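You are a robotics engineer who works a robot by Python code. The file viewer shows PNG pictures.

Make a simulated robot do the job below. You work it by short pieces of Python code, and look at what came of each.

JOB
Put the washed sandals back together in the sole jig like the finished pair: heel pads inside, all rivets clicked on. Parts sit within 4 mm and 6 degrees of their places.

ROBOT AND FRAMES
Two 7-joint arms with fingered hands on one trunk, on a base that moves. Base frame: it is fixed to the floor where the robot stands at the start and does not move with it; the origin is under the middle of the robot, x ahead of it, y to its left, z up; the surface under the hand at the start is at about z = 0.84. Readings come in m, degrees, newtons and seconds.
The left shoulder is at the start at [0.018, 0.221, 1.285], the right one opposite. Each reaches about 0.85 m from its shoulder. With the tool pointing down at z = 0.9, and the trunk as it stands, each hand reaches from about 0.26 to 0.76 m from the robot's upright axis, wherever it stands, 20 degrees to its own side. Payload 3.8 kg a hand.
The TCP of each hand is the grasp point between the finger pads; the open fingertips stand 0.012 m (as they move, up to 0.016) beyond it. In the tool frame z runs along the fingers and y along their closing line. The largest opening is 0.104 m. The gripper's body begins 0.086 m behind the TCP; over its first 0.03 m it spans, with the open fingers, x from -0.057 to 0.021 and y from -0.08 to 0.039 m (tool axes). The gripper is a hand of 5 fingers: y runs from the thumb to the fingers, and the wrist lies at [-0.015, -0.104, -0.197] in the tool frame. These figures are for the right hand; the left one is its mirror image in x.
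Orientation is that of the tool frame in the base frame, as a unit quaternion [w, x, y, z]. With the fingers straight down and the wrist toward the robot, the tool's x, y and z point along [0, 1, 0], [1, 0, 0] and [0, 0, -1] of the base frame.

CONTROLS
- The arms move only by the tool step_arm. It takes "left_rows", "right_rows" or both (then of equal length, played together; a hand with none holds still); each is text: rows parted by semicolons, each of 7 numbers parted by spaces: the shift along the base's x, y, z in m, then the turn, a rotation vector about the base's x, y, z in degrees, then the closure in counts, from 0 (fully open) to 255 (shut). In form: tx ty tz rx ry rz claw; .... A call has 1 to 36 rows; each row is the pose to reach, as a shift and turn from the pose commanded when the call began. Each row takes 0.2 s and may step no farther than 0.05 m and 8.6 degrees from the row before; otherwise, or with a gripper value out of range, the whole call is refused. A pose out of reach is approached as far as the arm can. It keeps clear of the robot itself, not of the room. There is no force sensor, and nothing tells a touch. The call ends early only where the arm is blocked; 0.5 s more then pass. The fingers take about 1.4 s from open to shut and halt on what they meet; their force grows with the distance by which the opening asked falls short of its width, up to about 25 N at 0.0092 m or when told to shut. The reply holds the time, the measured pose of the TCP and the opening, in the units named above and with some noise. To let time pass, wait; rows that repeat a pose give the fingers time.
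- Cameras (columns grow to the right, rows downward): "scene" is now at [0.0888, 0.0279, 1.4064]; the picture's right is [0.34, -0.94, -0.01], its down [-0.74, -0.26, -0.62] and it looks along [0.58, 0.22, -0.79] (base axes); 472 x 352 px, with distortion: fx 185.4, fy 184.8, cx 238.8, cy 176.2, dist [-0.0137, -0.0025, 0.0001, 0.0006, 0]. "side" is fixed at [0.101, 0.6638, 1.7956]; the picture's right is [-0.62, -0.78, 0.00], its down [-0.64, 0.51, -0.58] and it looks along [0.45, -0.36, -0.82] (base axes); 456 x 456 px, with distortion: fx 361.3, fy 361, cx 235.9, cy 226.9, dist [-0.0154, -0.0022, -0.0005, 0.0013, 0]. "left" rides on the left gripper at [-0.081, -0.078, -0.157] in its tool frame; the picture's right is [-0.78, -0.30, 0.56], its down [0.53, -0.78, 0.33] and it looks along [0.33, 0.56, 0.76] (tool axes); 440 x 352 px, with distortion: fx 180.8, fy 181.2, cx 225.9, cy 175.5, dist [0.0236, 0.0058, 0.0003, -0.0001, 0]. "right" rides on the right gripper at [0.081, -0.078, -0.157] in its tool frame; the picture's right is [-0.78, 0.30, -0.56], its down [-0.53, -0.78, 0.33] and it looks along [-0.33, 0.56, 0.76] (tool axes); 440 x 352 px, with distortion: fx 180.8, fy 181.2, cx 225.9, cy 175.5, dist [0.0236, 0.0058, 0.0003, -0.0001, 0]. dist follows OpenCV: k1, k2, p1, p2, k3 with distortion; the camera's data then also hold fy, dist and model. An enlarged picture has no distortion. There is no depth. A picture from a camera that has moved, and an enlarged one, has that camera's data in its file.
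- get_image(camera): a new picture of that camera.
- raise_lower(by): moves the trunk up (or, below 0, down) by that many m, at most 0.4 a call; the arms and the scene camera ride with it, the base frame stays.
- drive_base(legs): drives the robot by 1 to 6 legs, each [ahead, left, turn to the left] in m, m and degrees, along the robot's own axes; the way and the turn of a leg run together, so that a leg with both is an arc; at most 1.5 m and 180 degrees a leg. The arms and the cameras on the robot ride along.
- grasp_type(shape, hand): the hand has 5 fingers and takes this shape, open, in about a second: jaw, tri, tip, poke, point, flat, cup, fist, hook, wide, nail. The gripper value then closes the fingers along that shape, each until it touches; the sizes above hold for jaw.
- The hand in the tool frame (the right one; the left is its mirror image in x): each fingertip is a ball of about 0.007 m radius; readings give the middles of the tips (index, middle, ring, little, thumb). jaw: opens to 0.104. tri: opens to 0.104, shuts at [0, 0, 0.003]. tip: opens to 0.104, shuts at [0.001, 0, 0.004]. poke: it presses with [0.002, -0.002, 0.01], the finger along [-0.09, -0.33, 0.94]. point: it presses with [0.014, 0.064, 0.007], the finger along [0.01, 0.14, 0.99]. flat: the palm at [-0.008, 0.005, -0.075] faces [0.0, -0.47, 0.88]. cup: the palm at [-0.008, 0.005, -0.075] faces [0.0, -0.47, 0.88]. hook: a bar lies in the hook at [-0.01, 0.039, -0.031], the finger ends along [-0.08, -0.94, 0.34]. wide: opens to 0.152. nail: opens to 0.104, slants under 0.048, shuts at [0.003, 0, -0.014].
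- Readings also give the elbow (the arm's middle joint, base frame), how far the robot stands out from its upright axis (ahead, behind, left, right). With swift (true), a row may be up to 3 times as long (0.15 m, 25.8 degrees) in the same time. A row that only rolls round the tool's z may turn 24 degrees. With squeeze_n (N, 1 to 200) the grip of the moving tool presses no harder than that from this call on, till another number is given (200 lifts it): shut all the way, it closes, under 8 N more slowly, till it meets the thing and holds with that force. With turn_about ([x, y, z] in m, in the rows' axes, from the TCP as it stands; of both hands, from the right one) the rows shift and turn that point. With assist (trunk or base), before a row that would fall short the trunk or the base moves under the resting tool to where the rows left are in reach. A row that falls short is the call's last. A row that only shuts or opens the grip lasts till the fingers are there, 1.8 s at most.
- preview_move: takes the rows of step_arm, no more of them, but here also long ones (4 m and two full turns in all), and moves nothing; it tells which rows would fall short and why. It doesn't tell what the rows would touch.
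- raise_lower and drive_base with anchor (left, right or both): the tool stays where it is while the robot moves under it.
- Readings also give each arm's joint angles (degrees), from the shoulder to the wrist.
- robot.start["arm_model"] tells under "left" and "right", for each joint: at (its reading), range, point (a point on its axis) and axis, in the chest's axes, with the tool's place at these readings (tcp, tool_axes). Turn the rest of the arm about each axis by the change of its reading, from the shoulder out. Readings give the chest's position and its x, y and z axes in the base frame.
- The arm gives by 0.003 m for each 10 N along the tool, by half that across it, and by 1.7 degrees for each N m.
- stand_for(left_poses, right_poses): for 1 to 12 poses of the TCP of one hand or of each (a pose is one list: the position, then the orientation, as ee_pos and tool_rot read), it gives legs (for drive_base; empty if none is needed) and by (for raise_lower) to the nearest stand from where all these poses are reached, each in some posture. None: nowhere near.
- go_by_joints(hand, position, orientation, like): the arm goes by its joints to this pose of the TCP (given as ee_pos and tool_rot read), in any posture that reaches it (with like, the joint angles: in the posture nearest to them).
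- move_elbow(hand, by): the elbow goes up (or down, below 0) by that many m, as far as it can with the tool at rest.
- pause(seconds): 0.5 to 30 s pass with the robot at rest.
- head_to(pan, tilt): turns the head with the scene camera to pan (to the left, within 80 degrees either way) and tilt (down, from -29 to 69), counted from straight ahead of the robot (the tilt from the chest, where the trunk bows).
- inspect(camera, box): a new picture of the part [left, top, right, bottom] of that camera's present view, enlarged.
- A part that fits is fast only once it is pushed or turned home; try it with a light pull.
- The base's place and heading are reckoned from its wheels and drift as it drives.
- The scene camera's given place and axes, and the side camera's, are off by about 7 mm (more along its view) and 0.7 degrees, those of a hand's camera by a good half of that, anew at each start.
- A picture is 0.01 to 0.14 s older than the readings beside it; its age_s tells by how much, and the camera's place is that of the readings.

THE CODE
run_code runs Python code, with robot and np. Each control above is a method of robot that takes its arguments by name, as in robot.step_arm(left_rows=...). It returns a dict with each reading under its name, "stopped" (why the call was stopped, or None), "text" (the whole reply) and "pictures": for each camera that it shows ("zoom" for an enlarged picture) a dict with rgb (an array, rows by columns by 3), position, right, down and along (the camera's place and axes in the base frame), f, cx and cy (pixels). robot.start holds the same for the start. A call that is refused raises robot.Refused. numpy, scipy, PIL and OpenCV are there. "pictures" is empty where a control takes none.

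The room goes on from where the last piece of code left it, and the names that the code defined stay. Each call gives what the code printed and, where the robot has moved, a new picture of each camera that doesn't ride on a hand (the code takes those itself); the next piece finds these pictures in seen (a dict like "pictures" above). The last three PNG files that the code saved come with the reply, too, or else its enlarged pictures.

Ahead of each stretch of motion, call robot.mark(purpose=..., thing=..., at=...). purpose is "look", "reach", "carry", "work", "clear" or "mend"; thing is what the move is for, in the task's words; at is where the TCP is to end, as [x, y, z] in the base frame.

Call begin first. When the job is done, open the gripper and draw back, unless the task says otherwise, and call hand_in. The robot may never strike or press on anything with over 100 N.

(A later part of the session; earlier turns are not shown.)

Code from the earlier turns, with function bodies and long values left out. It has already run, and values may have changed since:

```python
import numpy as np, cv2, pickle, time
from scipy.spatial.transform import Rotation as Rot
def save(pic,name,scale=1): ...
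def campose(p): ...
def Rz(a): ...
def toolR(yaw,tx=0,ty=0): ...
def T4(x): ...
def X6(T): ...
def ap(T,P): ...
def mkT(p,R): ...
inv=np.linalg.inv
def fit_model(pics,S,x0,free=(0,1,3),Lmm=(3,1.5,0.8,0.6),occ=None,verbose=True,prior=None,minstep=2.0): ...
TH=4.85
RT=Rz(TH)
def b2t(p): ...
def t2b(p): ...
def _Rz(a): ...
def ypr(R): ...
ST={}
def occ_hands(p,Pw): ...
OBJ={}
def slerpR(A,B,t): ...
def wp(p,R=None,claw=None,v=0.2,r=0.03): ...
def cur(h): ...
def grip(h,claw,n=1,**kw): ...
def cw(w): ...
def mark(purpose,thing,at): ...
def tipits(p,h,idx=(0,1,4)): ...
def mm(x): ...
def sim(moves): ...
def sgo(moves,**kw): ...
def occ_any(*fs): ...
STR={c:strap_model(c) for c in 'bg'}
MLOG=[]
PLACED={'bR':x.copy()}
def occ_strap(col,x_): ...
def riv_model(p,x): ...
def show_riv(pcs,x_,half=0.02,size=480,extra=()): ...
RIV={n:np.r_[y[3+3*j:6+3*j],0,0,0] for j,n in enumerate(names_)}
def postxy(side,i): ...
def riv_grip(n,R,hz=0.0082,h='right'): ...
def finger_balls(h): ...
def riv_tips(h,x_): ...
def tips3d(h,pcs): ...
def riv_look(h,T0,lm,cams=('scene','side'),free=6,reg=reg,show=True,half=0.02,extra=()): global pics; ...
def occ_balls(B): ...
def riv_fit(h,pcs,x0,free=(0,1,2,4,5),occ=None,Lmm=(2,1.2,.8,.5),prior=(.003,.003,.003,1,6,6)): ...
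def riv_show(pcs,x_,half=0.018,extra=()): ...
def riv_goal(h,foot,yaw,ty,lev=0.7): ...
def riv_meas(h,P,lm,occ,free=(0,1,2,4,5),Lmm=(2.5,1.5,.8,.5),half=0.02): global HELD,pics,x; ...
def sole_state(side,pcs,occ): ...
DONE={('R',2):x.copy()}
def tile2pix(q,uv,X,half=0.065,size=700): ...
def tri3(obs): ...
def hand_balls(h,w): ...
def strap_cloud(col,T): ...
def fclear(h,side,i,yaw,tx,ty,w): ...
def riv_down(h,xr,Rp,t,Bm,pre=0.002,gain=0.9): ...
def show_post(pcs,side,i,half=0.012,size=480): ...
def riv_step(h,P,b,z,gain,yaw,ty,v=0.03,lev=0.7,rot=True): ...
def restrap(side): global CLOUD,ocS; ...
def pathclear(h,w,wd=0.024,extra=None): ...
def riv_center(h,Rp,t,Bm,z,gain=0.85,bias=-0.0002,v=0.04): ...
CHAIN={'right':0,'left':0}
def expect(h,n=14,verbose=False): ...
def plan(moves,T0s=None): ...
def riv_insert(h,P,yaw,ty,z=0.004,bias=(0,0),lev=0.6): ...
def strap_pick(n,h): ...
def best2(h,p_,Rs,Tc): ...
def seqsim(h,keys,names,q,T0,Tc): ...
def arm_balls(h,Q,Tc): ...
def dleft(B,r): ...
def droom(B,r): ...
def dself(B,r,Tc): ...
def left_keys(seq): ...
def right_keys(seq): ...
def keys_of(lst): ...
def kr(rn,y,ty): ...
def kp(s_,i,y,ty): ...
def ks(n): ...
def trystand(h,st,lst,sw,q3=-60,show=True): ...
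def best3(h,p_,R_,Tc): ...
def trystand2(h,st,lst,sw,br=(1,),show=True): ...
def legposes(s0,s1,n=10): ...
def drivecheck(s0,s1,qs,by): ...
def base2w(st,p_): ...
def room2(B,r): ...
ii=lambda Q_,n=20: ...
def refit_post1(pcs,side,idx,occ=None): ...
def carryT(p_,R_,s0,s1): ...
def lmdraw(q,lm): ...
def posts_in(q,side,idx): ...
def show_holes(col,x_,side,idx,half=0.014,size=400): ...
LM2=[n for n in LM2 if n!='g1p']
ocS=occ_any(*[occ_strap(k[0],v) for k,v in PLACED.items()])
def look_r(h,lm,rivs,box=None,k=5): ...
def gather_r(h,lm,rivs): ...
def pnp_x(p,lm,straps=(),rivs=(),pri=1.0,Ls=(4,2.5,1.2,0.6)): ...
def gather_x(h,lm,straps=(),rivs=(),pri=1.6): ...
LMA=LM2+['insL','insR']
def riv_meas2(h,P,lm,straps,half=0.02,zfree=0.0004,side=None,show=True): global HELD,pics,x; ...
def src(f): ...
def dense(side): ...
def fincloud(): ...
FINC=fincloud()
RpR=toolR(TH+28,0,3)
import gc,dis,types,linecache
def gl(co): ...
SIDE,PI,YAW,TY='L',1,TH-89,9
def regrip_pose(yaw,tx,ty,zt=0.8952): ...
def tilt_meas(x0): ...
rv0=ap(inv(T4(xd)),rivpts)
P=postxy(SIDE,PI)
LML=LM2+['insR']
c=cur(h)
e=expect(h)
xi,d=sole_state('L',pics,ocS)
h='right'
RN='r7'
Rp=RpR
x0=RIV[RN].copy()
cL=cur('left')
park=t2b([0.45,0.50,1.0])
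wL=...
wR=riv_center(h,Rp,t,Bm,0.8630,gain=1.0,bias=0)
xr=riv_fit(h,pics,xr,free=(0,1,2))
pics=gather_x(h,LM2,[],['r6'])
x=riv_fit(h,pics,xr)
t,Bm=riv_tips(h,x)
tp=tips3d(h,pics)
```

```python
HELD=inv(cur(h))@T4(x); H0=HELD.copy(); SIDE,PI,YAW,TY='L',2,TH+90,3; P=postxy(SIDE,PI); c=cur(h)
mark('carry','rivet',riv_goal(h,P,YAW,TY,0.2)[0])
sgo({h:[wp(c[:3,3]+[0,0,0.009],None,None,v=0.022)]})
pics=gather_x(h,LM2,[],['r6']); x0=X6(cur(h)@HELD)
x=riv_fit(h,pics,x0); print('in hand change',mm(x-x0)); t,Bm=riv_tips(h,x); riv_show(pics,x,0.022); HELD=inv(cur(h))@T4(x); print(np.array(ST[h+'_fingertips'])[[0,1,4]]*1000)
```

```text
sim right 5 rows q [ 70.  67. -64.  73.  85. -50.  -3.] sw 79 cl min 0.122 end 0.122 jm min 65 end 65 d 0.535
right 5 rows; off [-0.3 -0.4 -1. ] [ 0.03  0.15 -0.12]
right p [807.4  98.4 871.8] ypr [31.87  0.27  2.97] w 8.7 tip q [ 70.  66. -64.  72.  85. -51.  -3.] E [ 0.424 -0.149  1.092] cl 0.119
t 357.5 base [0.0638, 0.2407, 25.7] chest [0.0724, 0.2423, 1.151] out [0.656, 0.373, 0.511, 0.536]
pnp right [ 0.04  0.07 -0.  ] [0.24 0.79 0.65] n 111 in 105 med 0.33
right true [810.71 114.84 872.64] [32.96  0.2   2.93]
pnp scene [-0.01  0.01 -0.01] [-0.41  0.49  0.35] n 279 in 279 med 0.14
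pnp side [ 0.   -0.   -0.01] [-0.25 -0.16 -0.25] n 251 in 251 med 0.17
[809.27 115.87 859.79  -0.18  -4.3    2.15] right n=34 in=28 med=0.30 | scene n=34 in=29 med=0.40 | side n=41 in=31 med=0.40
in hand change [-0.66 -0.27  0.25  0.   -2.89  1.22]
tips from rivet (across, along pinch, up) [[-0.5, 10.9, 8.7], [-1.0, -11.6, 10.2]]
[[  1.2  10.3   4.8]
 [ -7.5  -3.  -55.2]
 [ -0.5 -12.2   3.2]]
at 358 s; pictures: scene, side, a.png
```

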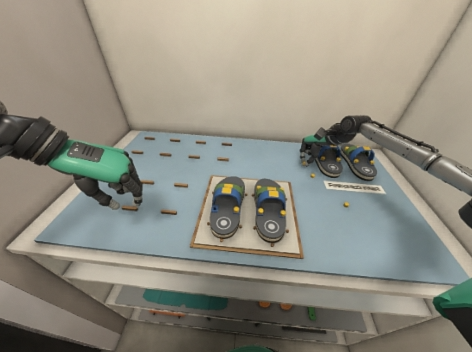

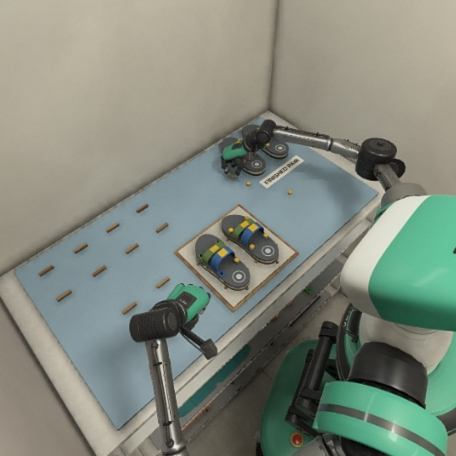

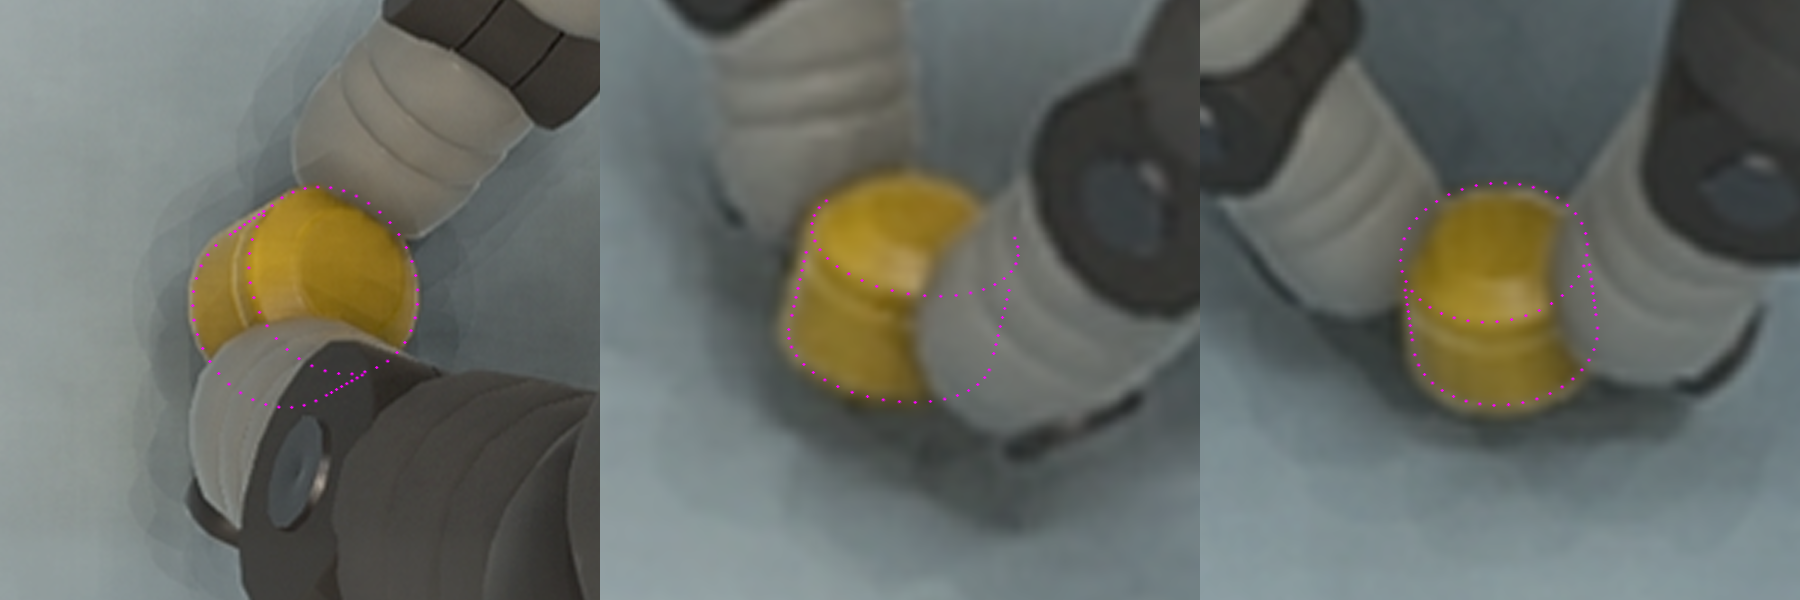

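```python
tp=tips3d(h,pics); print('seen tips',(((tp-x[:3])@Bm)*1000).round(1).tolist())
pcs2=pics; refit_post1(pics[1:],'L',[0,2,3]); P=postxy(SIDE,PI); print(b2t(P)*1000)
print([fclear('right','L',2,yw,0,ty,w_) for yw,ty in((90,3),(90,0),(90,6),(80,3)) for w_ in(.011,.024)])
p1,R1=riv_goal(h,P+[0,0,0.0135],YAW,TY,lev=0.3); c=cur(h); print(ypr(R1)-[TH,0,0])
w=[wp(t2b([0.805,0.075,0.892]),slerpR(c[:3,:3],R1,0.08),None,v=0.08,r=0.02),wp(t2b([0.755,0.285,0.905]),slerpR(c[:3,:3],R1,0.8),None,v=0.17,r=0.06),wp(p1+t2b([0.035,0,0.012]),R1,None,v=0.14,r=0.025),wp(p1+t2b([0.002,0,0.006]),R1,None,v=0.08,r=0.004),wp(p1,R1,None,v=0.04)]
RVC=np.vstack([ap(T4(v),rv0) for v in list(DONE.values())+[RIV['r6'],RIV['r3']]])
pathclear(h,w,0.012,np.vstack([FINC,RVC])); sim({h:w})
```

```text
tips in tool [[0.8, 11.5, 4.5], [0.6, -11.3, 3.2]]
seen tips [[-0.6, 12.2, 8.4], [-0.8, -10.7, 9.7]]
[514.96 357.3  866.64   5.13   0.     0.  ] scene n=44 in=44 med=0.17 | side n=77 in=67 med=0.16
L posts moved [-0.4  -0.06  0.    0.    0.    0.  ]
[628.9938 345.3918 887.6378]
['3.7 t1', '3.6 t1', '2.4 t1', '2.4 t1', '4.7 t2', '4.7 t2', '-0.7 t1', '-1.9 t1']
[90.031  -1.1841  3.704 ]
clear [23.1, 35.5, 46.4, 61.6, 84.8, 90.3, 76.0, 68.3, 67.4, 59.3, 40.4, 27.2, 25.5, 29.0, 26.4, 11.3, 6.2, 5.7]
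[[816, 48, 874], [812, 58, 881], [807, 72, 888], [800, 95, 893], [793, 127, 895], [785, 158, 897], [778, 190, 899], [770, 221, 901], [761, 251, 903], [747, 278, 907], [730, 300, 911], [709, 316, 916], [687, 331, 921], [668, 342, 924], [651, 346, 923], [636, 346, 921], [631, 346, 915], [631, 346, 914]]
sim right 18 rows q [ 76.  43. -65.  88.  95. -66. -29.] sw 72 cl min 0.105 end 0.105 jm min 46 end 49 d 0.486
at 358 s; pictures: none, as the robot has not moved
```

```python
print([(yw,fclear('right','L',2,yw,-1,3.7,0.011),fclear('right','L',2,yw,-1,3.7,0.024)) for yw in(90,93,96,99)])
YAW=TH+94; p1,R1=riv_goal(h,P+[0,0,0.0130],YAW,TY,lev=0.3); c=cur(h)
w=[wp(t2b([0.805,0.075,0.892]),slerpR(c[:3,:3],R1,0.08),None,v=0.08,r=0.02),wp(t2b([0.755,0.285,0.905]),slerpR(c[:3,:3],R1,0.8),None,v=0.17,r=0.06),wp(p1+t2b([0.035,0,0.012]),R1,None,v=0.14,r=0.025),wp(p1+t2b([0.002,0,0.006]),R1,None,v=0.08,r=0.004),wp(p1,R1,None,v=0.04)]
pathclear(h,w,0.012,np.vstack([FINC,RVC])); sgo({h:w})
print(np.array(ST[h+'_fingertips'])[[0,1,4]]*1000)
b=riv_meas2(h,P,LMA,['bR','bL'],zfree=0.002)
```

```text
[(90, '3.9 t1', '3.8 t1'), (93, '5.1 t2', '5.5 t2'), (96, '4.6 i2', '7.0 t2'), (99, '4.0 i2', '7.3 i2')]
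clear [23.1, 35.6, 46.4, 61.6, 84.7, 90.7, 76.5, 69.0, 68.1, 58.6, 41.0, 27.5, 25.2, 28.5, 27.2, 12.1, 7.2, 6.7]
[[816, 48, 874], [812, 58, 881], [807, 72, 888], [800, 95, 893], [793, 127, 895], [785, 158, 897], [778, 190, 899], [770, 221, 901], [761, 252, 903], [747, 278, 907], [730, 300, 911], [709, 316, 916], [687, 331, 921], [668, 342, 924], [651, 346, 923], [636, 346, 920], [631, 346, 915], [631, 346, 913]]
sim right 18 rows q [ 76.  42. -65.  86.  97. -68. -35.] sw 72 cl min 0.105 end 0.105 jm min 44 end 47 d 0.494
right 18 rows; off [ 1.3 -0.9  0.7] [ 0.32  0.25 -0.27]
right p [602.7 384.5 913.7] ypr [97.54 -1.55  3.98] w 8.6 tip q [ 75.  42. -64.  86.  97. -68. -35.] E [ 0.479 -0.04   1.069] cl 0.104
t 361.6 base [0.0638, 0.2407, 25.7] chest [0.0725, 0.2433, 1.1528] out [0.622, 0.373, 0.512, 0.475]
[[  1.2  10.3   4.8]
 [ -7.5  -3.  -55.2]
 [ -0.5 -12.2   3.2]]
pnp right [ 0.08 -0.21 -0.05] [1.05 2.04 0.67] n 495 in 335 med 0.57
right true [600.55 398.26 914.13] [98.79 -1.51  4.13]
pnp scene [-0.03  0.    0.08] [-0.25  0.41  0.8 ] n 1028 in 967 med 0.35
pnp side [-0.01  0.02 -0.  ] [-0.13  0.55  0.41] n 1116 in 1034 med 0.34
[598.47 398.71 900.42  65.65   1.35  -1.55] right n=35 in=30 med=0.20 | scene n=32 in=25 med=0.35 | side n=38 in=28 med=0.34
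in hand change [-0.22  1.   -0.88  0.    3.71 -2.93]
foot from seat (u,v,z) [ 1.04  1.29 12.78] axis [ 0.4 -2. ]
now off its mean by [1.  0.2 0.3] n 4
tips from rivet (across, along pinch, up) [[-0.8, 9.7, 9.9], [-1.3, -12.9, 10.7]]
at 362 s; pictures: scene, side, a.png
```

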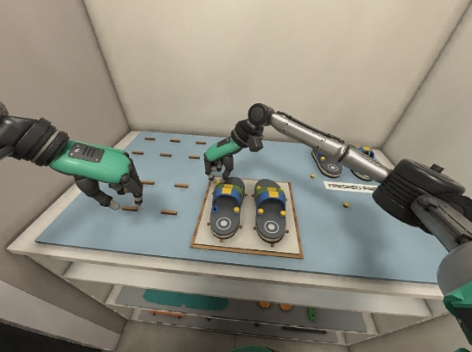

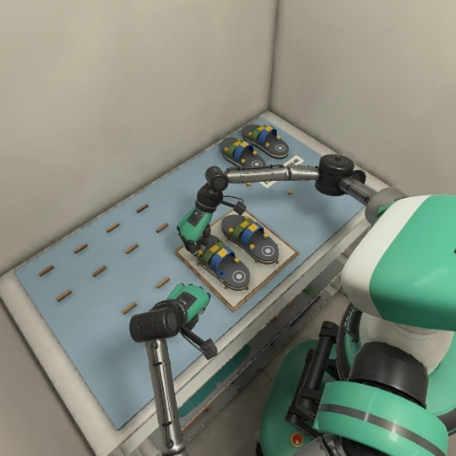

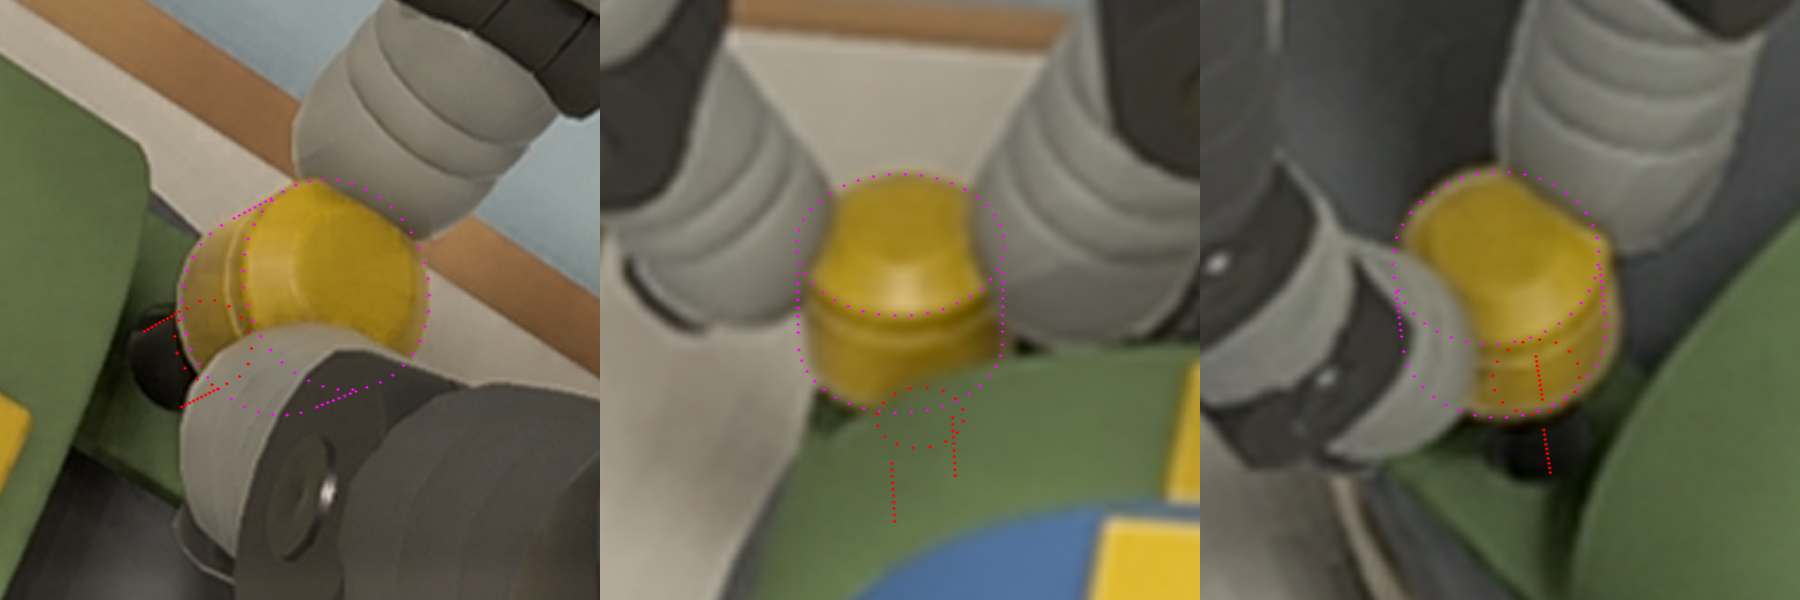

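```python
pics=gather_x(h,LM2,[])
xi,d=sole_state('L',pics[1:],ocS); xi,d=sole_state('L',pics,ocS); xiR,dR=sole_state('R',pics,ocS)
for k in('bL','gL','bR','gR'):
    others=[occ_strap(k2[0],PLACED[k2]) for k2 in PLACED if k2!=k]
    xs=fit_model(pics,STR[k[0]],PLACED[k],free=(0,1,3),occ=occ_any(occ_hands,*others),Lmm=(2,1,.6)); print(k,mm(xs-PLACED[k]))
for k_ in sorted([k_ for k_ in linecache.cache if k_.startswith('code')],key=lambda s:int(s[4:]))[:270]:
    t_=''.join(linecache.cache[k_][2])
    for nm in('def riv_segs','def riv_model','def finger_balls','def occ_balls'):
        if nm in t_: i_=t_.index(nm); globals().setdefault('SRC',{})[nm]=t_[i_:i_+1100]
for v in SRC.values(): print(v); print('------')
save(cv2.resize(lmdraw(pics[0],LMA),None,fx=0.7,fy=0.7),'a.png')
```

```text
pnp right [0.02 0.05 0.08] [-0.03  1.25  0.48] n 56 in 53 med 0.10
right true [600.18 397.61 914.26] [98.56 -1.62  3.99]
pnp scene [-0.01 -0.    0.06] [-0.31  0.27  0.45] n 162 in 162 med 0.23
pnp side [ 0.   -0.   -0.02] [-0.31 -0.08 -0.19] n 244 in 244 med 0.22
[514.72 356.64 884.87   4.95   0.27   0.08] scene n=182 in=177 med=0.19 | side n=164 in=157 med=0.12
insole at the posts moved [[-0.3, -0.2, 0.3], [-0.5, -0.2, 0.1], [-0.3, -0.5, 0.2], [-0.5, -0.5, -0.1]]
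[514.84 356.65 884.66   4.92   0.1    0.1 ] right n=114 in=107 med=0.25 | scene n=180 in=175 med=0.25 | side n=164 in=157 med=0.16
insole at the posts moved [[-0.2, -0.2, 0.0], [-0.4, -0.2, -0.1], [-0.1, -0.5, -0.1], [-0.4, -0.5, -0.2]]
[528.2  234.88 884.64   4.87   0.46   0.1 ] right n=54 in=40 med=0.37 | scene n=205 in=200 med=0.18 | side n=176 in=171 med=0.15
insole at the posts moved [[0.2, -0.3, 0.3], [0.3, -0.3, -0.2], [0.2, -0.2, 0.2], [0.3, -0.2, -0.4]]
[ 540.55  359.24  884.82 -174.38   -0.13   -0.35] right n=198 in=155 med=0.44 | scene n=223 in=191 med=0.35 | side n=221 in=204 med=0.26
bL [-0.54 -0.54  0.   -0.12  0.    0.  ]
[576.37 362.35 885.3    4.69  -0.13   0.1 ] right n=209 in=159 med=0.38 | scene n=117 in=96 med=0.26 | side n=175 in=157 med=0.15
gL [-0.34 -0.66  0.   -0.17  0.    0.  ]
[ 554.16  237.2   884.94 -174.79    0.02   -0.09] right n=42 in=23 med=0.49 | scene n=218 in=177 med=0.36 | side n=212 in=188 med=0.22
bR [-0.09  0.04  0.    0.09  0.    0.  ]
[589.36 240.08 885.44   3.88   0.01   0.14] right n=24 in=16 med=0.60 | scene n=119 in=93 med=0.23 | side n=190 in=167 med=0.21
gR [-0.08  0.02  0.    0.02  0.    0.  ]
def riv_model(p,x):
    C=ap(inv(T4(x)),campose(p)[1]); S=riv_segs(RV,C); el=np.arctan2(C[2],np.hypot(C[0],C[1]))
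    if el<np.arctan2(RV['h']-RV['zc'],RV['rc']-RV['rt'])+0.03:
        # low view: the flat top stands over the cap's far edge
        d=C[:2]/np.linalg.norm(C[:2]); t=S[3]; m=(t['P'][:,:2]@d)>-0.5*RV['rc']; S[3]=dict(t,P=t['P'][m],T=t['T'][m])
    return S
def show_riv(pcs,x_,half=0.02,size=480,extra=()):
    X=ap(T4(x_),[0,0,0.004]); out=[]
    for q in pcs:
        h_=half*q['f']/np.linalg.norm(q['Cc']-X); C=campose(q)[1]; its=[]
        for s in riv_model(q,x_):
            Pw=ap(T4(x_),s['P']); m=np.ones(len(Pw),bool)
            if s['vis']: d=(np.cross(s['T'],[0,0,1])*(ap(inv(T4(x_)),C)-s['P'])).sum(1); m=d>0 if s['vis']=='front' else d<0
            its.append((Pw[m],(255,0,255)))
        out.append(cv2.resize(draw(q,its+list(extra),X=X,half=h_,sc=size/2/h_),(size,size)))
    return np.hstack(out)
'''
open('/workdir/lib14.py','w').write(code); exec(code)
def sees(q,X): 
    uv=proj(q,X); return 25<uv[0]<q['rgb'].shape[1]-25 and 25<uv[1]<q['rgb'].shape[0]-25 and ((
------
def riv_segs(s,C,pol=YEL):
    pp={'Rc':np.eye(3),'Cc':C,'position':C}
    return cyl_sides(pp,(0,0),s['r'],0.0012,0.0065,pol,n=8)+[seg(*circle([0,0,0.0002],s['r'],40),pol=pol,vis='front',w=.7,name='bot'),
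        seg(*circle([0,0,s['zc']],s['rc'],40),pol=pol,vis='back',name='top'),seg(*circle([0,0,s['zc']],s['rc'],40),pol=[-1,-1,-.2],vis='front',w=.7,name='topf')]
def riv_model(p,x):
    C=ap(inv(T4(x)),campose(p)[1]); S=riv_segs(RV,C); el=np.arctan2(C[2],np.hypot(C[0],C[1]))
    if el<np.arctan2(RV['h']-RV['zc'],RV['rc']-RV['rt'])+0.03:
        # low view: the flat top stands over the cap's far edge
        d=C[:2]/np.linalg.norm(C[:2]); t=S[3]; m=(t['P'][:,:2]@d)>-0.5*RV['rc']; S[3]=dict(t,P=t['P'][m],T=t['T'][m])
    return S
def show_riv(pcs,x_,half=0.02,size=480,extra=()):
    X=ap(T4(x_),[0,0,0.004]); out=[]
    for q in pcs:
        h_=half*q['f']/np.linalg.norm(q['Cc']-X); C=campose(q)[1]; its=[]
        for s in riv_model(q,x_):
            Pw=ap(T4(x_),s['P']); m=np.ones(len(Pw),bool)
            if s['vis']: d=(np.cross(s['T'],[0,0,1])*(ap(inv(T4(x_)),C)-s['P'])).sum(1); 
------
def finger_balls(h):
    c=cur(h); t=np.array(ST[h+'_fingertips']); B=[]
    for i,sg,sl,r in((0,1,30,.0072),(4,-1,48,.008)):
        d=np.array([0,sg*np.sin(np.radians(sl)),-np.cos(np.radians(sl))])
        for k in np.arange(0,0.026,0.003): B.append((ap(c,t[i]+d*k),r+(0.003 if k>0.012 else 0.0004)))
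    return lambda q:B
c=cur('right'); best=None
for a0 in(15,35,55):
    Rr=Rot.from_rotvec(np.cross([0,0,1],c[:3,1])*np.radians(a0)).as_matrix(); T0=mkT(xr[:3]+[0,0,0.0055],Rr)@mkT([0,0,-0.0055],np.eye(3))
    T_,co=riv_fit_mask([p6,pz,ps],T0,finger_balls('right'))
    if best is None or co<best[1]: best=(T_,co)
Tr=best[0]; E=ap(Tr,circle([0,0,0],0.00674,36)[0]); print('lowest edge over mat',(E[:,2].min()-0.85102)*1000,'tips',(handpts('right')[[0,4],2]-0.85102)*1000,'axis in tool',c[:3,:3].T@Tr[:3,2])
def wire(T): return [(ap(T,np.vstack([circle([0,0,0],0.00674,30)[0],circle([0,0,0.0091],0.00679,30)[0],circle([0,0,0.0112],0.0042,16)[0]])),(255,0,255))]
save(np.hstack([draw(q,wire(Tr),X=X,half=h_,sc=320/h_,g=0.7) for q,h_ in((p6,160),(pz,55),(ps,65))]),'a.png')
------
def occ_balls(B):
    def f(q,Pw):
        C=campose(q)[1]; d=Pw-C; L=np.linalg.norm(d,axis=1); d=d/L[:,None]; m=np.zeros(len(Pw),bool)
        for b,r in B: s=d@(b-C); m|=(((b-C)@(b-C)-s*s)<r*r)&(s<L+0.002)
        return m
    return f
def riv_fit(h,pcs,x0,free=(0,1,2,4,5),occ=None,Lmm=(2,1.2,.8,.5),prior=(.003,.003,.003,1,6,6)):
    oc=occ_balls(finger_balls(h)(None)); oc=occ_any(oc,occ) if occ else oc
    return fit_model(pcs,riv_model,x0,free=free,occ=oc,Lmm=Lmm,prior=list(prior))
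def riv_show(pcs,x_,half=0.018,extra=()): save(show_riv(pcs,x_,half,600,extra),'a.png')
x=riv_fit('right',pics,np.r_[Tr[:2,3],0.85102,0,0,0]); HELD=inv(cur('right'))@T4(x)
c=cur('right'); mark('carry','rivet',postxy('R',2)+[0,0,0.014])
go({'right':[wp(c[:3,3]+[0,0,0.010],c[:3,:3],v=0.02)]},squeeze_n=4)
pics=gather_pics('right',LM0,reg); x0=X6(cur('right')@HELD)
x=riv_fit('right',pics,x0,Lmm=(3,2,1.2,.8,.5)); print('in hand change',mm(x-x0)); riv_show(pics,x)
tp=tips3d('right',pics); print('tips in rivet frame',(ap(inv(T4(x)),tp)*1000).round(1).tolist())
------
at 362 s; pictures: a.png
```

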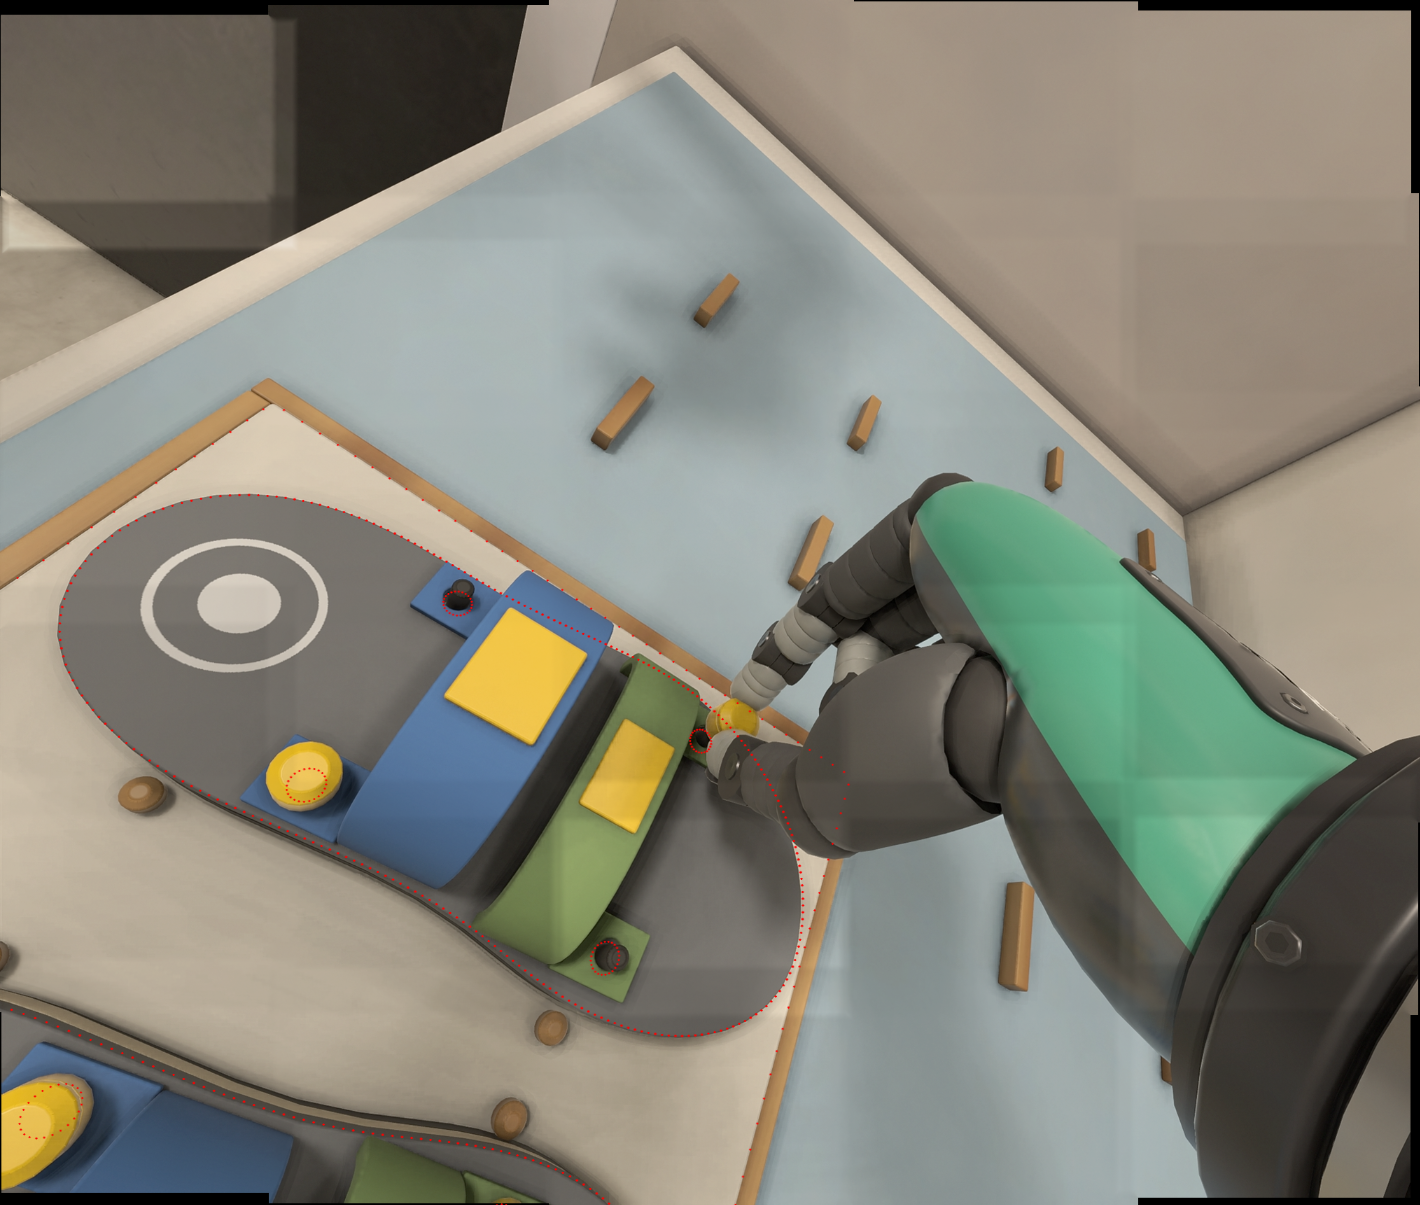

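```python
OBJ['insL']['x'][[0,1,3]]=xi[[0,1,3]]; OBJ['insR']['x'][[0,1,3]]=xiR[[0,1,3]]
restrap('L'); refit_post1(pics,'L',[0,3]); P=postxy(SIDE,PI); print(b2t(P)*1000)
pics=gather_x(h,LM2+['insL','insR'],[])
refit_post1(pics,'L',[0,3]); P=postxy(SIDE,PI); print(b2t(P)*1000)
def occ_fing(h,pad=0.0008):
    B=[(b_,r_+pad) for b_,r_ in finger_balls(h)(None)]
    def f(q,Pw):
        C=campose(q)[1]; d=Pw-C; L=np.linalg.norm(d,axis=1); d=d/L[:,None]; m=np.zeros(len(Pw),bool)
        for b_,r_ in B: s=d@(b_-C); m|=(((b_-C)@(b_-C)-s*s)<r_*r_)&(s<L+0.004)
        return m
    return f
x0=X6(cur(h)@HELD)
for tl in([0,0],[-3,3],[3,-3]):
    a0=x0.copy(); Tn=T4(a0); piv=ap(Tn,[0,0,0.008]); Rn=Rot.from_rotvec(np.radians(t2b([-tl[1],tl[0],0]))).as_matrix()@Rz(a0[3]); a0=X6(mkT(piv-Rn@[0,0,0.008],Rn))
    xx=fit_model(pics,riv_model,a0,free=(0,1,2,4,5),occ=occ_any(ocS,occ_fing(h)),Lmm=(2,1.2,.8,.5),prior=[.003,.003,.001,1,6,6],minstep=1.0)
    print(((xx[:3]-P)@RT*1000).round(2),(np.degrees(T4(xx)[:2,2]@RT[:2,:2])).round(1))
riv_show(pics,xx,0.02,[(posts_in(pics[0],SIDE,[PI]),(255,0,0))]); save(show_post(pics,'L',3),'b.png')
```

```text
[ 540.55  359.24  884.82 -174.37   -0.13   -0.35] right n=199 in=155 med=0.44 | scene n=223 in=191 med=0.35 | side n=220 in=203 med=0.25
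bL [-0.54 -0.54  0.   -0.11  0.    0.  ]
[576.36 362.35 885.3    4.68  -0.13   0.1 ] right n=209 in=157 med=0.39 | scene n=119 in=98 med=0.25 | side n=180 in=158 med=0.17
gL [-0.34 -0.65  0.   -0.17  0.    0.  ]
[514.88 357.36 866.64   4.92   0.     0.  ] right n=55 in=28 med=0.65 | scene n=44 in=41 med=0.28 | side n=47 in=32 med=0.55
L posts moved [-0.09  0.06  0.   -0.21  0.    0.  ]
[629.0322 345.1436 887.6378]
pnp right [0.06 0.03 0.08] [0.18 1.22 0.48] n 267 in 214 med 0.41
right true [600.26 397.64 914.25] [98.59 -1.63  4.02]
pnp scene [0.01 0.   0.07] [-0.44  0.16  0.46] n 602 in 579 med 0.20
pnp side [ 0.   -0.   -0.01] [-0.38 -0.04 -0.11] n 689 in 644 med 0.26
[514.94 357.35 866.64   4.92   0.     0.  ] right n=54 in=23 med=0.83 | scene n=44 in=41 med=0.34 | side n=50 in=34 med=0.58
L posts moved [ 0.06 -0.01  0.    0.    0.    0.  ]
[629.0894 345.1314 887.6378]
[598.26 398.41 900.27  65.45   2.73  -2.51] right n=31 in=30 med=0.15 | scene n=26 in=20 med=0.31 | side n=30 in=23 med=0.25
[ 0.71  1.27 12.63] [ 1.1 -3.5]
[598.26 398.41 900.27  65.41   2.69  -2.5 ] right n=31 in=30 med=0.15 | scene n=27 in=20 med=0.32 | side n=30 in=23 med=0.24
[ 0.72  1.27 12.63] [ 1.1 -3.5]
[598.26 398.42 900.26  65.41   2.89  -2.6 ] right n=30 in=29 med=0.15 | scene n=26 in=20 med=0.30 | side n=30 in=23 med=0.25
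[ 0.71  1.28 12.62] [ 1.2 -3.7]
at 362 s; pictures: a.png, b.png
```

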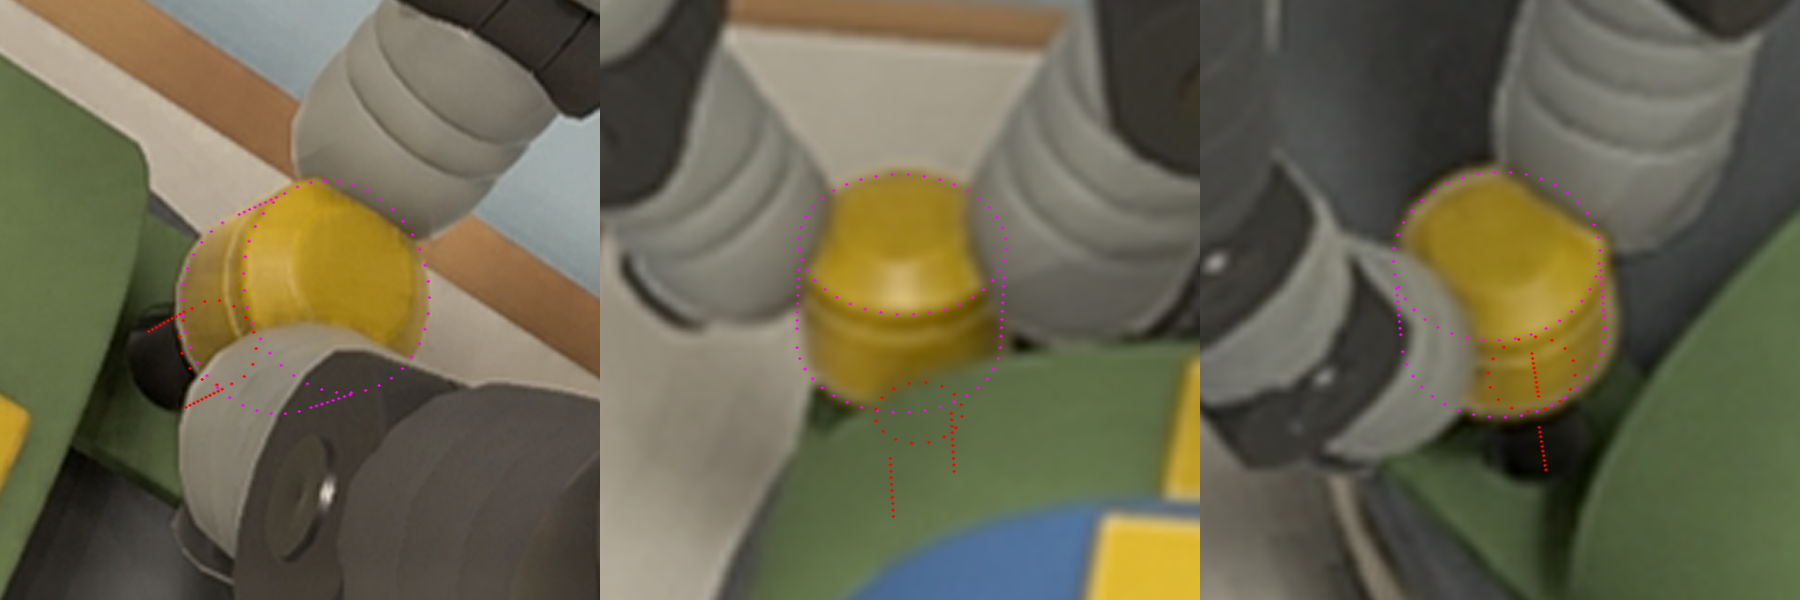

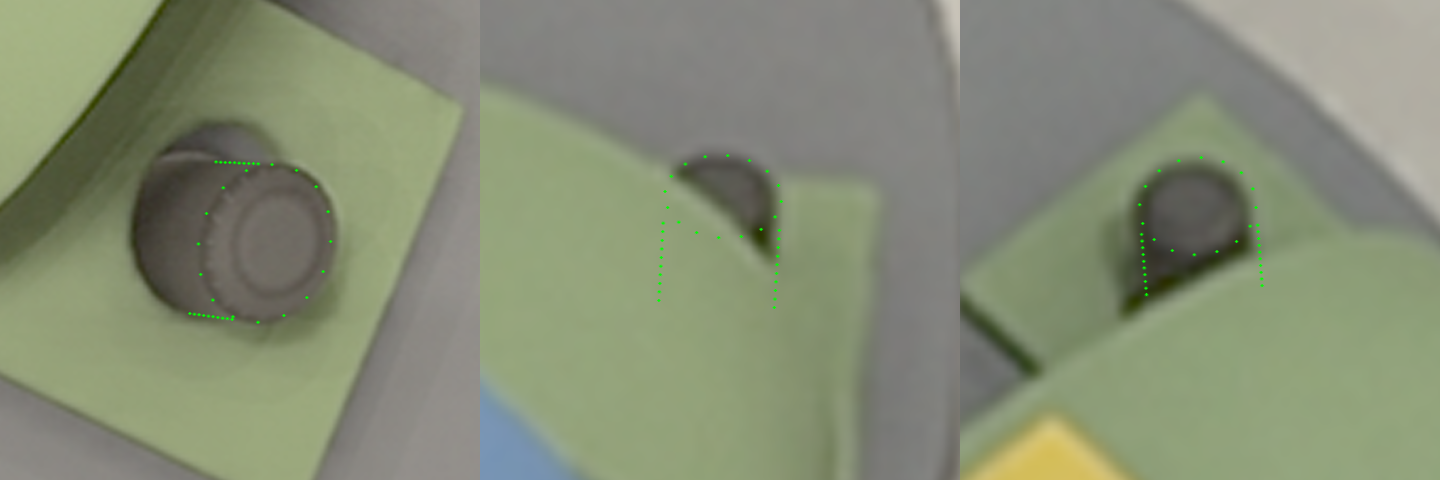

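```python
OBJ['outL']['x'][:2]+=t2b([0.0001,0,0])[:2]; P=postxy(SIDE,PI)
Rn=Rot.from_rotvec(np.radians(t2b([1.5,2.0,0]))).as_matrix()@Rz(xx[3]); Tn=mkT(P+t2b([0.0004,0.0009,0.0126]),Rn); HELD=inv(cur(h))@Tn
e=expect(h,verbose=True); 
p1,R1=riv_goal(h,P+[0,0,0.0104],YAW,TY,0.75); print(ypr(R1)-[TH,0,0],(p1-cur(h)[:3,3])@RT*1000)
# half of the present offset from the mean is taken as a true bias of this place
p1=p1-(cur(h)[:3,3]-e[:3,3])*0.4
sgo({h:[wp(p1,R1,None,v=0.02)]}); CHAIN[h]=len(MLOG)-2
def riv_meas3(h,P,lm,straps=(),zfree=0.001,tfree=3,half=0.02):
    global HELD,x,pics
    pics=gather_x(h,lm,straps); x0=X6(cur(h)@HELD)
    x=fit_model(pics,riv_model,x0,free=(0,1,2,4,5),occ=occ_any(ocS,occ_fing(h)),Lmm=(2,1.2,.8,.5),prior=[.002,.002,zfree/3,1,tfree,tfree],minstep=1.0)
    print('in hand change',mm(x-x0),'predicted foot',((x0[:3]-P)@RT*1000).round(2)); HELD=inv(cur(h))@T4(x); b=x[:3]-P
    print('foot from seat (u,v,z)',(b@RT*1000).round(2),'axis',(np.degrees(T4(x)[:2,2]@RT[:2,:2])).round(1)); expect(h,verbose=True); riv_tips(h,x)
    riv_show(pics,x,half,[(posts_in(pics[0],SIDE,[PI]),(255,0,0))]); return b
b=riv_meas3(h,P,LMA,tfree=1.5)
```

```text
now off its mean by [ 0.7 -0.2  0.4] n 4
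[94.0001 -0.0057  2.3405] [-0.8358 -0.5195 -2.1303]
sim right 2 rows q [ 75.  42. -65.  87.  95. -68. -34.] sw 72 cl min 0.105 end 0.106 jm min 47 end 47 d 0.490
right 2 rows; off [ 1.2  1.  -0.2] [-0.15 -0.16 -0.12]
right p [602.8 385.  911.2] ypr [97.67  0.25  2.17] w 8.6 tip q [ 76.  42. -65.  87.  94. -68. -34.] E [ 0.479 -0.04   1.07 ] cl 0.106
t 362.3 base [0.0638, 0.2407, 25.7] chest [0.0725, 0.2434, 1.1528] out [0.62, 0.372, 0.512, 0.475]
pnp right [ 0.1  -0.01  0.  ] [ 0.36 -0.66  0.58] n 272 in 219 med 0.39
right true [600.42 396.3  911.84] [98.82  0.17  2.2 ]
pnp scene [0.   0.01 0.08] [-0.44  0.16  0.48] n 602 in 579 med 0.20
pnp side [ 0.01 -0.   -0.02] [-0.38 -0.02 -0.12] n 681 in 634 med 0.26
[599.13 396.44 897.67  65.68  -1.4   -0.87] right n=31 in=31 med=0.17 | scene n=20 in=16 med=0.35 | side n=30 in=23 med=0.28
in hand change [ 0.39  0.14 -0.08  0.   -1.37 -1.07] predicted foot [ 0.92 -0.87 10.12]
foot from seat (u,v,z) [ 1.32 -0.77 10.04] axis [-1.6 -0.1]
now off its mean by [ 0.2 -0.2 -0.2] n 2
tips from rivet (across, along pinch, up) [[-0.2, 10.0, 10.0], [-0.6, -12.5, 11.5]]
at 362 s; pictures: scene, side, a.png
```

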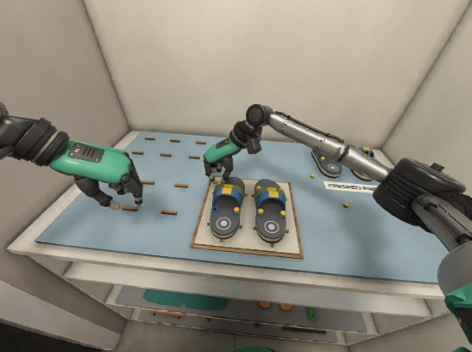

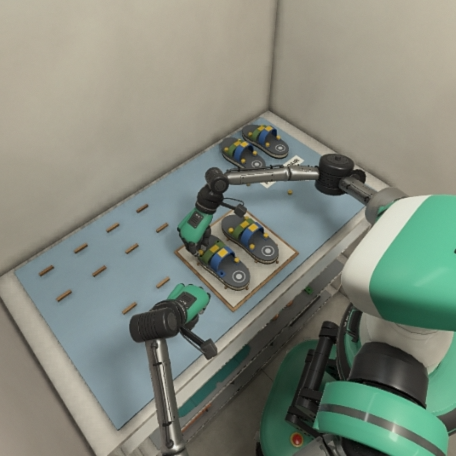

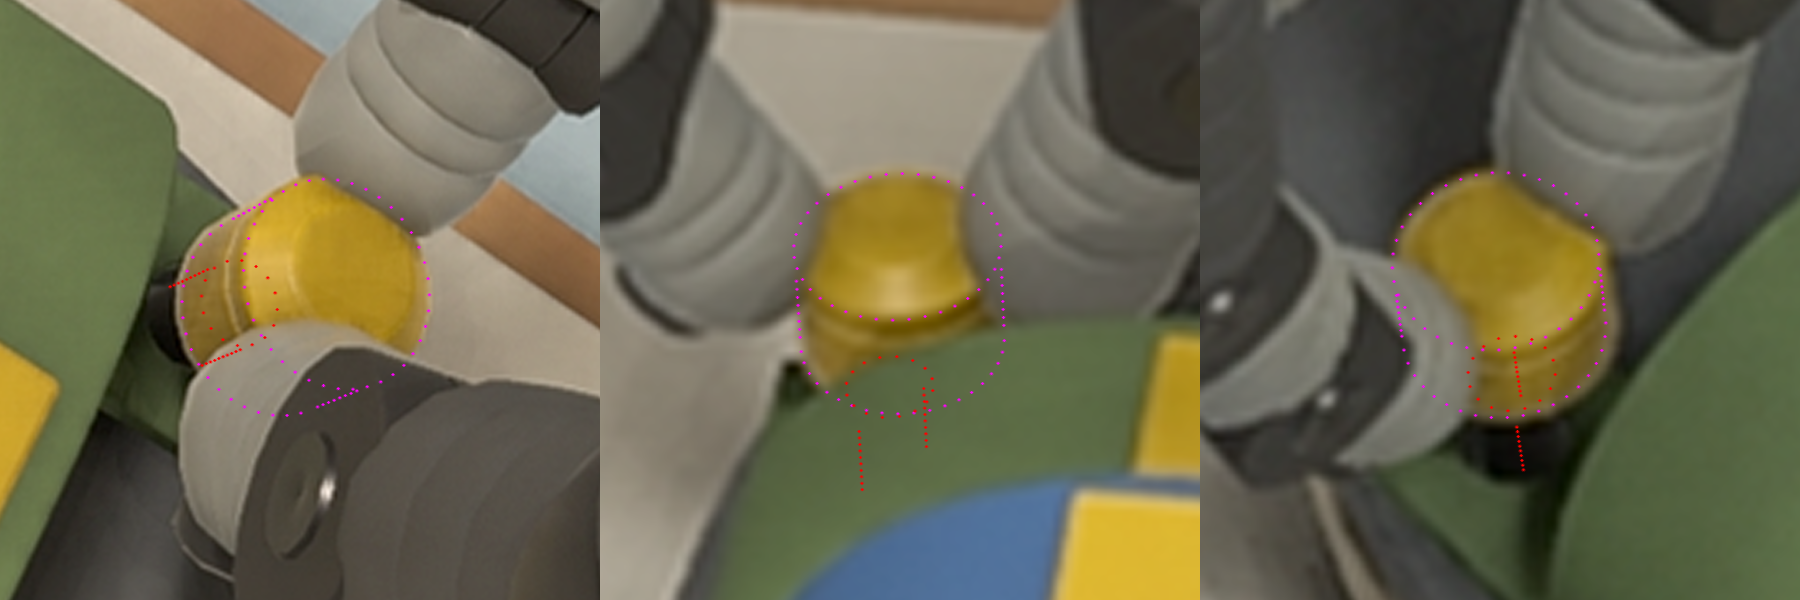

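```python
c=cur(h); p1=c[:3,3]+t2b([-0.00105,0.00075,0.0001])
sgo({h:[wp(p1,None,None,v=0.012,r=0.0005),wp(p1-[0,0,0.0062],None,None,v=0.014)]})
b=riv_meas3(h,P,LMA,zfree=0.002,tfree=4)
```

```text
sim right 5 rows q [ 75.  42. -65.  87.  94. -68. -34.] sw 72 cl min 0.103 end 0.103 jm min 47 end 47 d 0.490
right 5 rows; off [ 0.6 -0.5 -0.2] [-0.07 -0.04  0.05]
right p [602.4 385.1 904.9] ypr [97.73  0.33  2.13] w 8.6 tip q [ 75.  42. -65.  87.  94. -68. -34.] E [ 0.477 -0.043  1.066] cl 0.104
t 363.7 base [0.0638, 0.2407, 25.7] chest [0.0726, 0.2433, 1.1528] out [0.62, 0.372, 0.512, 0.473]
pnp right [ 0.12 -0.01  0.08] [-0.11  0.84  0.12] n 266 in 192 med 0.47
right true [599.4  397.98 905.1 ] [98.83  0.21  2.23]
pnp scene [-0.    0.01  0.07] [-0.46  0.15  0.48] n 598 in 573 med 0.20
pnp side [ 0.    0.   -0.01] [-0.33  0.02 -0.09] n 681 in 638 med 0.26
[598.42 398.06 890.39  65.68  -2.28  -0.02] right n=23 in=20 med=0.19 | scene n=6 in=6 med=0.08 | side n=29 in=24 med=0.25
in hand change [ 0.31 -0.04 -0.54  0.   -0.88  0.81] predicted foot [0.44 0.98 3.3 ]
foot from seat (u,v,z) [0.74 0.91 2.76] axis [-2.   1.1]
now off its mean by [ 0.1  0.5 -0.4] n 3
tips from rivet (across, along pinch, up) [[0.1, 10.0, 10.5], [-0.3, -12.4, 12.1]]
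at 364 s; pictures: scene, side, a.png
```

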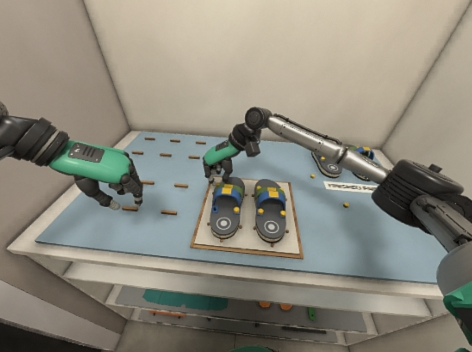

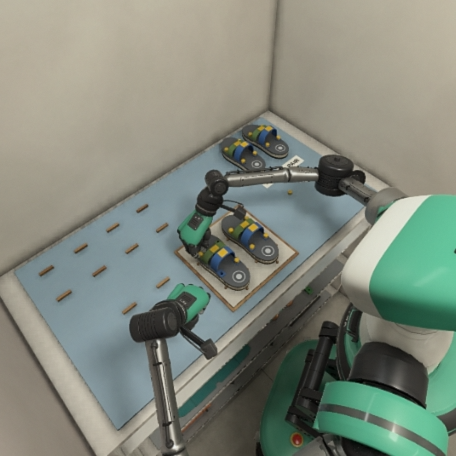

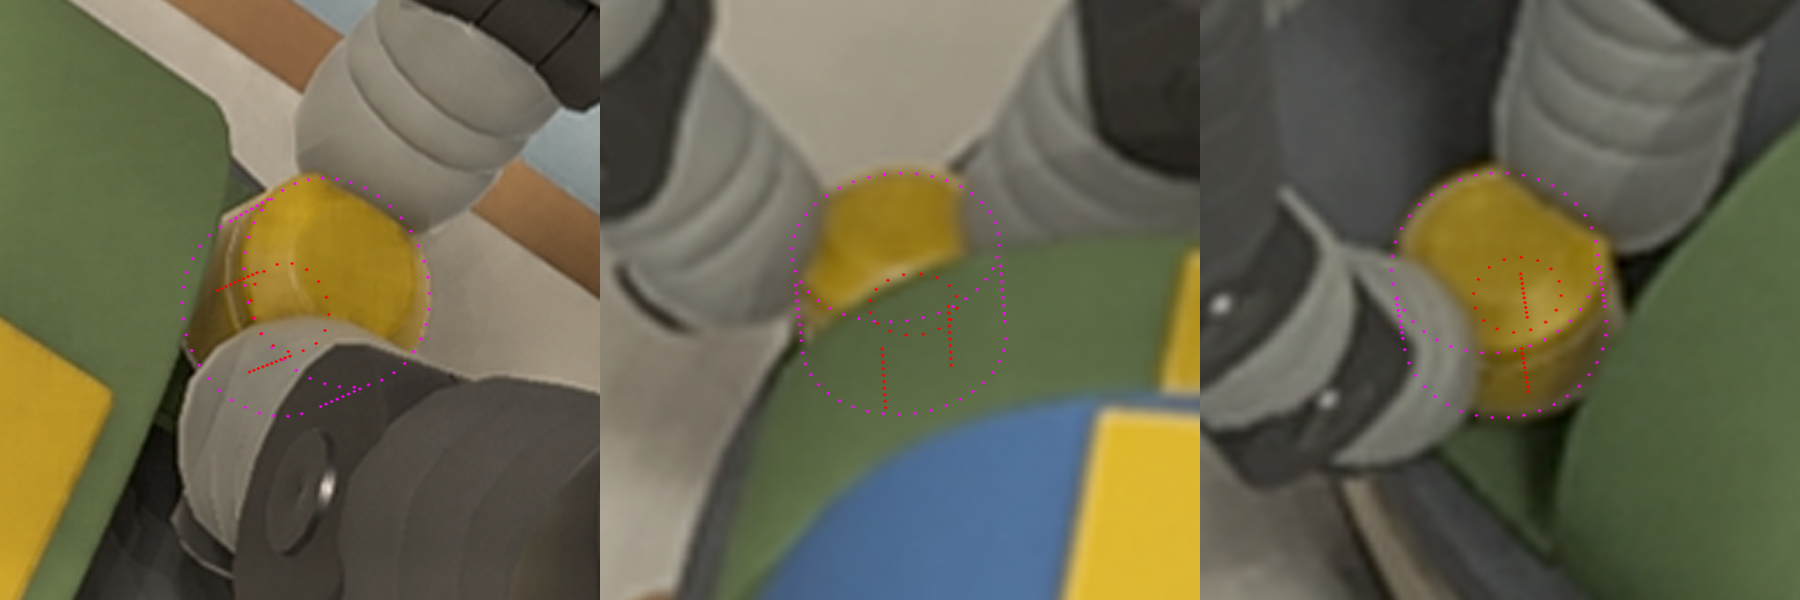

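```python
e=expect(h); c=cur(h); mark('work','rivet',e[:3,3]+[0,0,-0.004])
pxy=(c[:3,3]+t2b([-0.0003,-0.0007,0]))[:2]
sgo({h:[wp(np.r_[pxy,c[2,3]-0.0034-0.0038],None,None,v=0.015)]},squeeze_n=9)
print(np.array(ST[h+'_fingertips'])[[0,1,4]]*1000)
HELD=inv(cur(h))@mkT(P+[0,0,0.0005],Rz(x[3]))
b=riv_meas3(h,P,LMA,zfree=0.003,tfree=2); xi,d=sole_state('L',pics[1:],ocS)
```

```text
sim right 5 rows q [ 74.  42. -65.  87.  94. -67. -34.] sw 72 cl min 0.101 end 0.101 jm min 47 end 48 d 0.491
right 5 rows; off [-2.4  0.3  2.9] [ 0.2  -0.03  0.03]
right p [599.7 384.7 900.7] ypr [97.76  0.13  2.08] w 6.4 tip q [ 74.  42. -65.  87.  94. -67. -34.] E [ 0.476 -0.042  1.065] cl 0.101
t 365.2 base [0.0638, 0.2407, 25.7] chest [0.0721, 0.2431, 1.1528] out [0.619, 0.372, 0.512, 0.474]
[[ -0.2   7.9   2.8]
 [ -7.5  -3.  -55.2]
 [  0.5 -10.    3.4]]
pnp right [-0.04  0.06  0.2 ] [1.52 1.3  0.16] n 248 in 152 med 0.62
right true [598.81 397.64 900.85] [98.66  0.07  2.13]
pnp scene [0.01 0.02 0.11] [-0.45  0.16  0.45] n 588 in 557 med 0.22
pnp side [ 0.01  0.   -0.01] [-0.28  0.05 -0.19] n 652 in 615 med 0.29
[598.78 397.68 887.14  65.48  -1.99  -0.43] right n=10 in=8 med=0.25 | scene n=2 in=2 med=0.20 | side n=13 in=12 med=0.26
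in hand change [-1.06  0.48 -1.01  0.   -1.93 -0.45] predicted foot [ 2.08 -0.07  0.51]
foot from seat (u,v,z) [ 1.07  0.5  -0.5 ] axis [-1.9  0.6]
now off its mean by [-0.2  0.2  2.7] n 4
tips from rivet (across, along pinch, up) [[1.0, 7.9, 9.5], [0.6, -10.0, 11.0]]
[514.77 356.58 884.64   5.2    0.19   0.02] scene n=170 in=166 med=0.21 | side n=159 in=154 med=0.11
insole at the posts moved [[-0.2, -0.1, 0.1], [0.1, -0.1, -0.1], [-0.3, 0.3, 0.0], [0.1, 0.4, -0.2]]
at 365 s; pictures: scene, side, a.png
```

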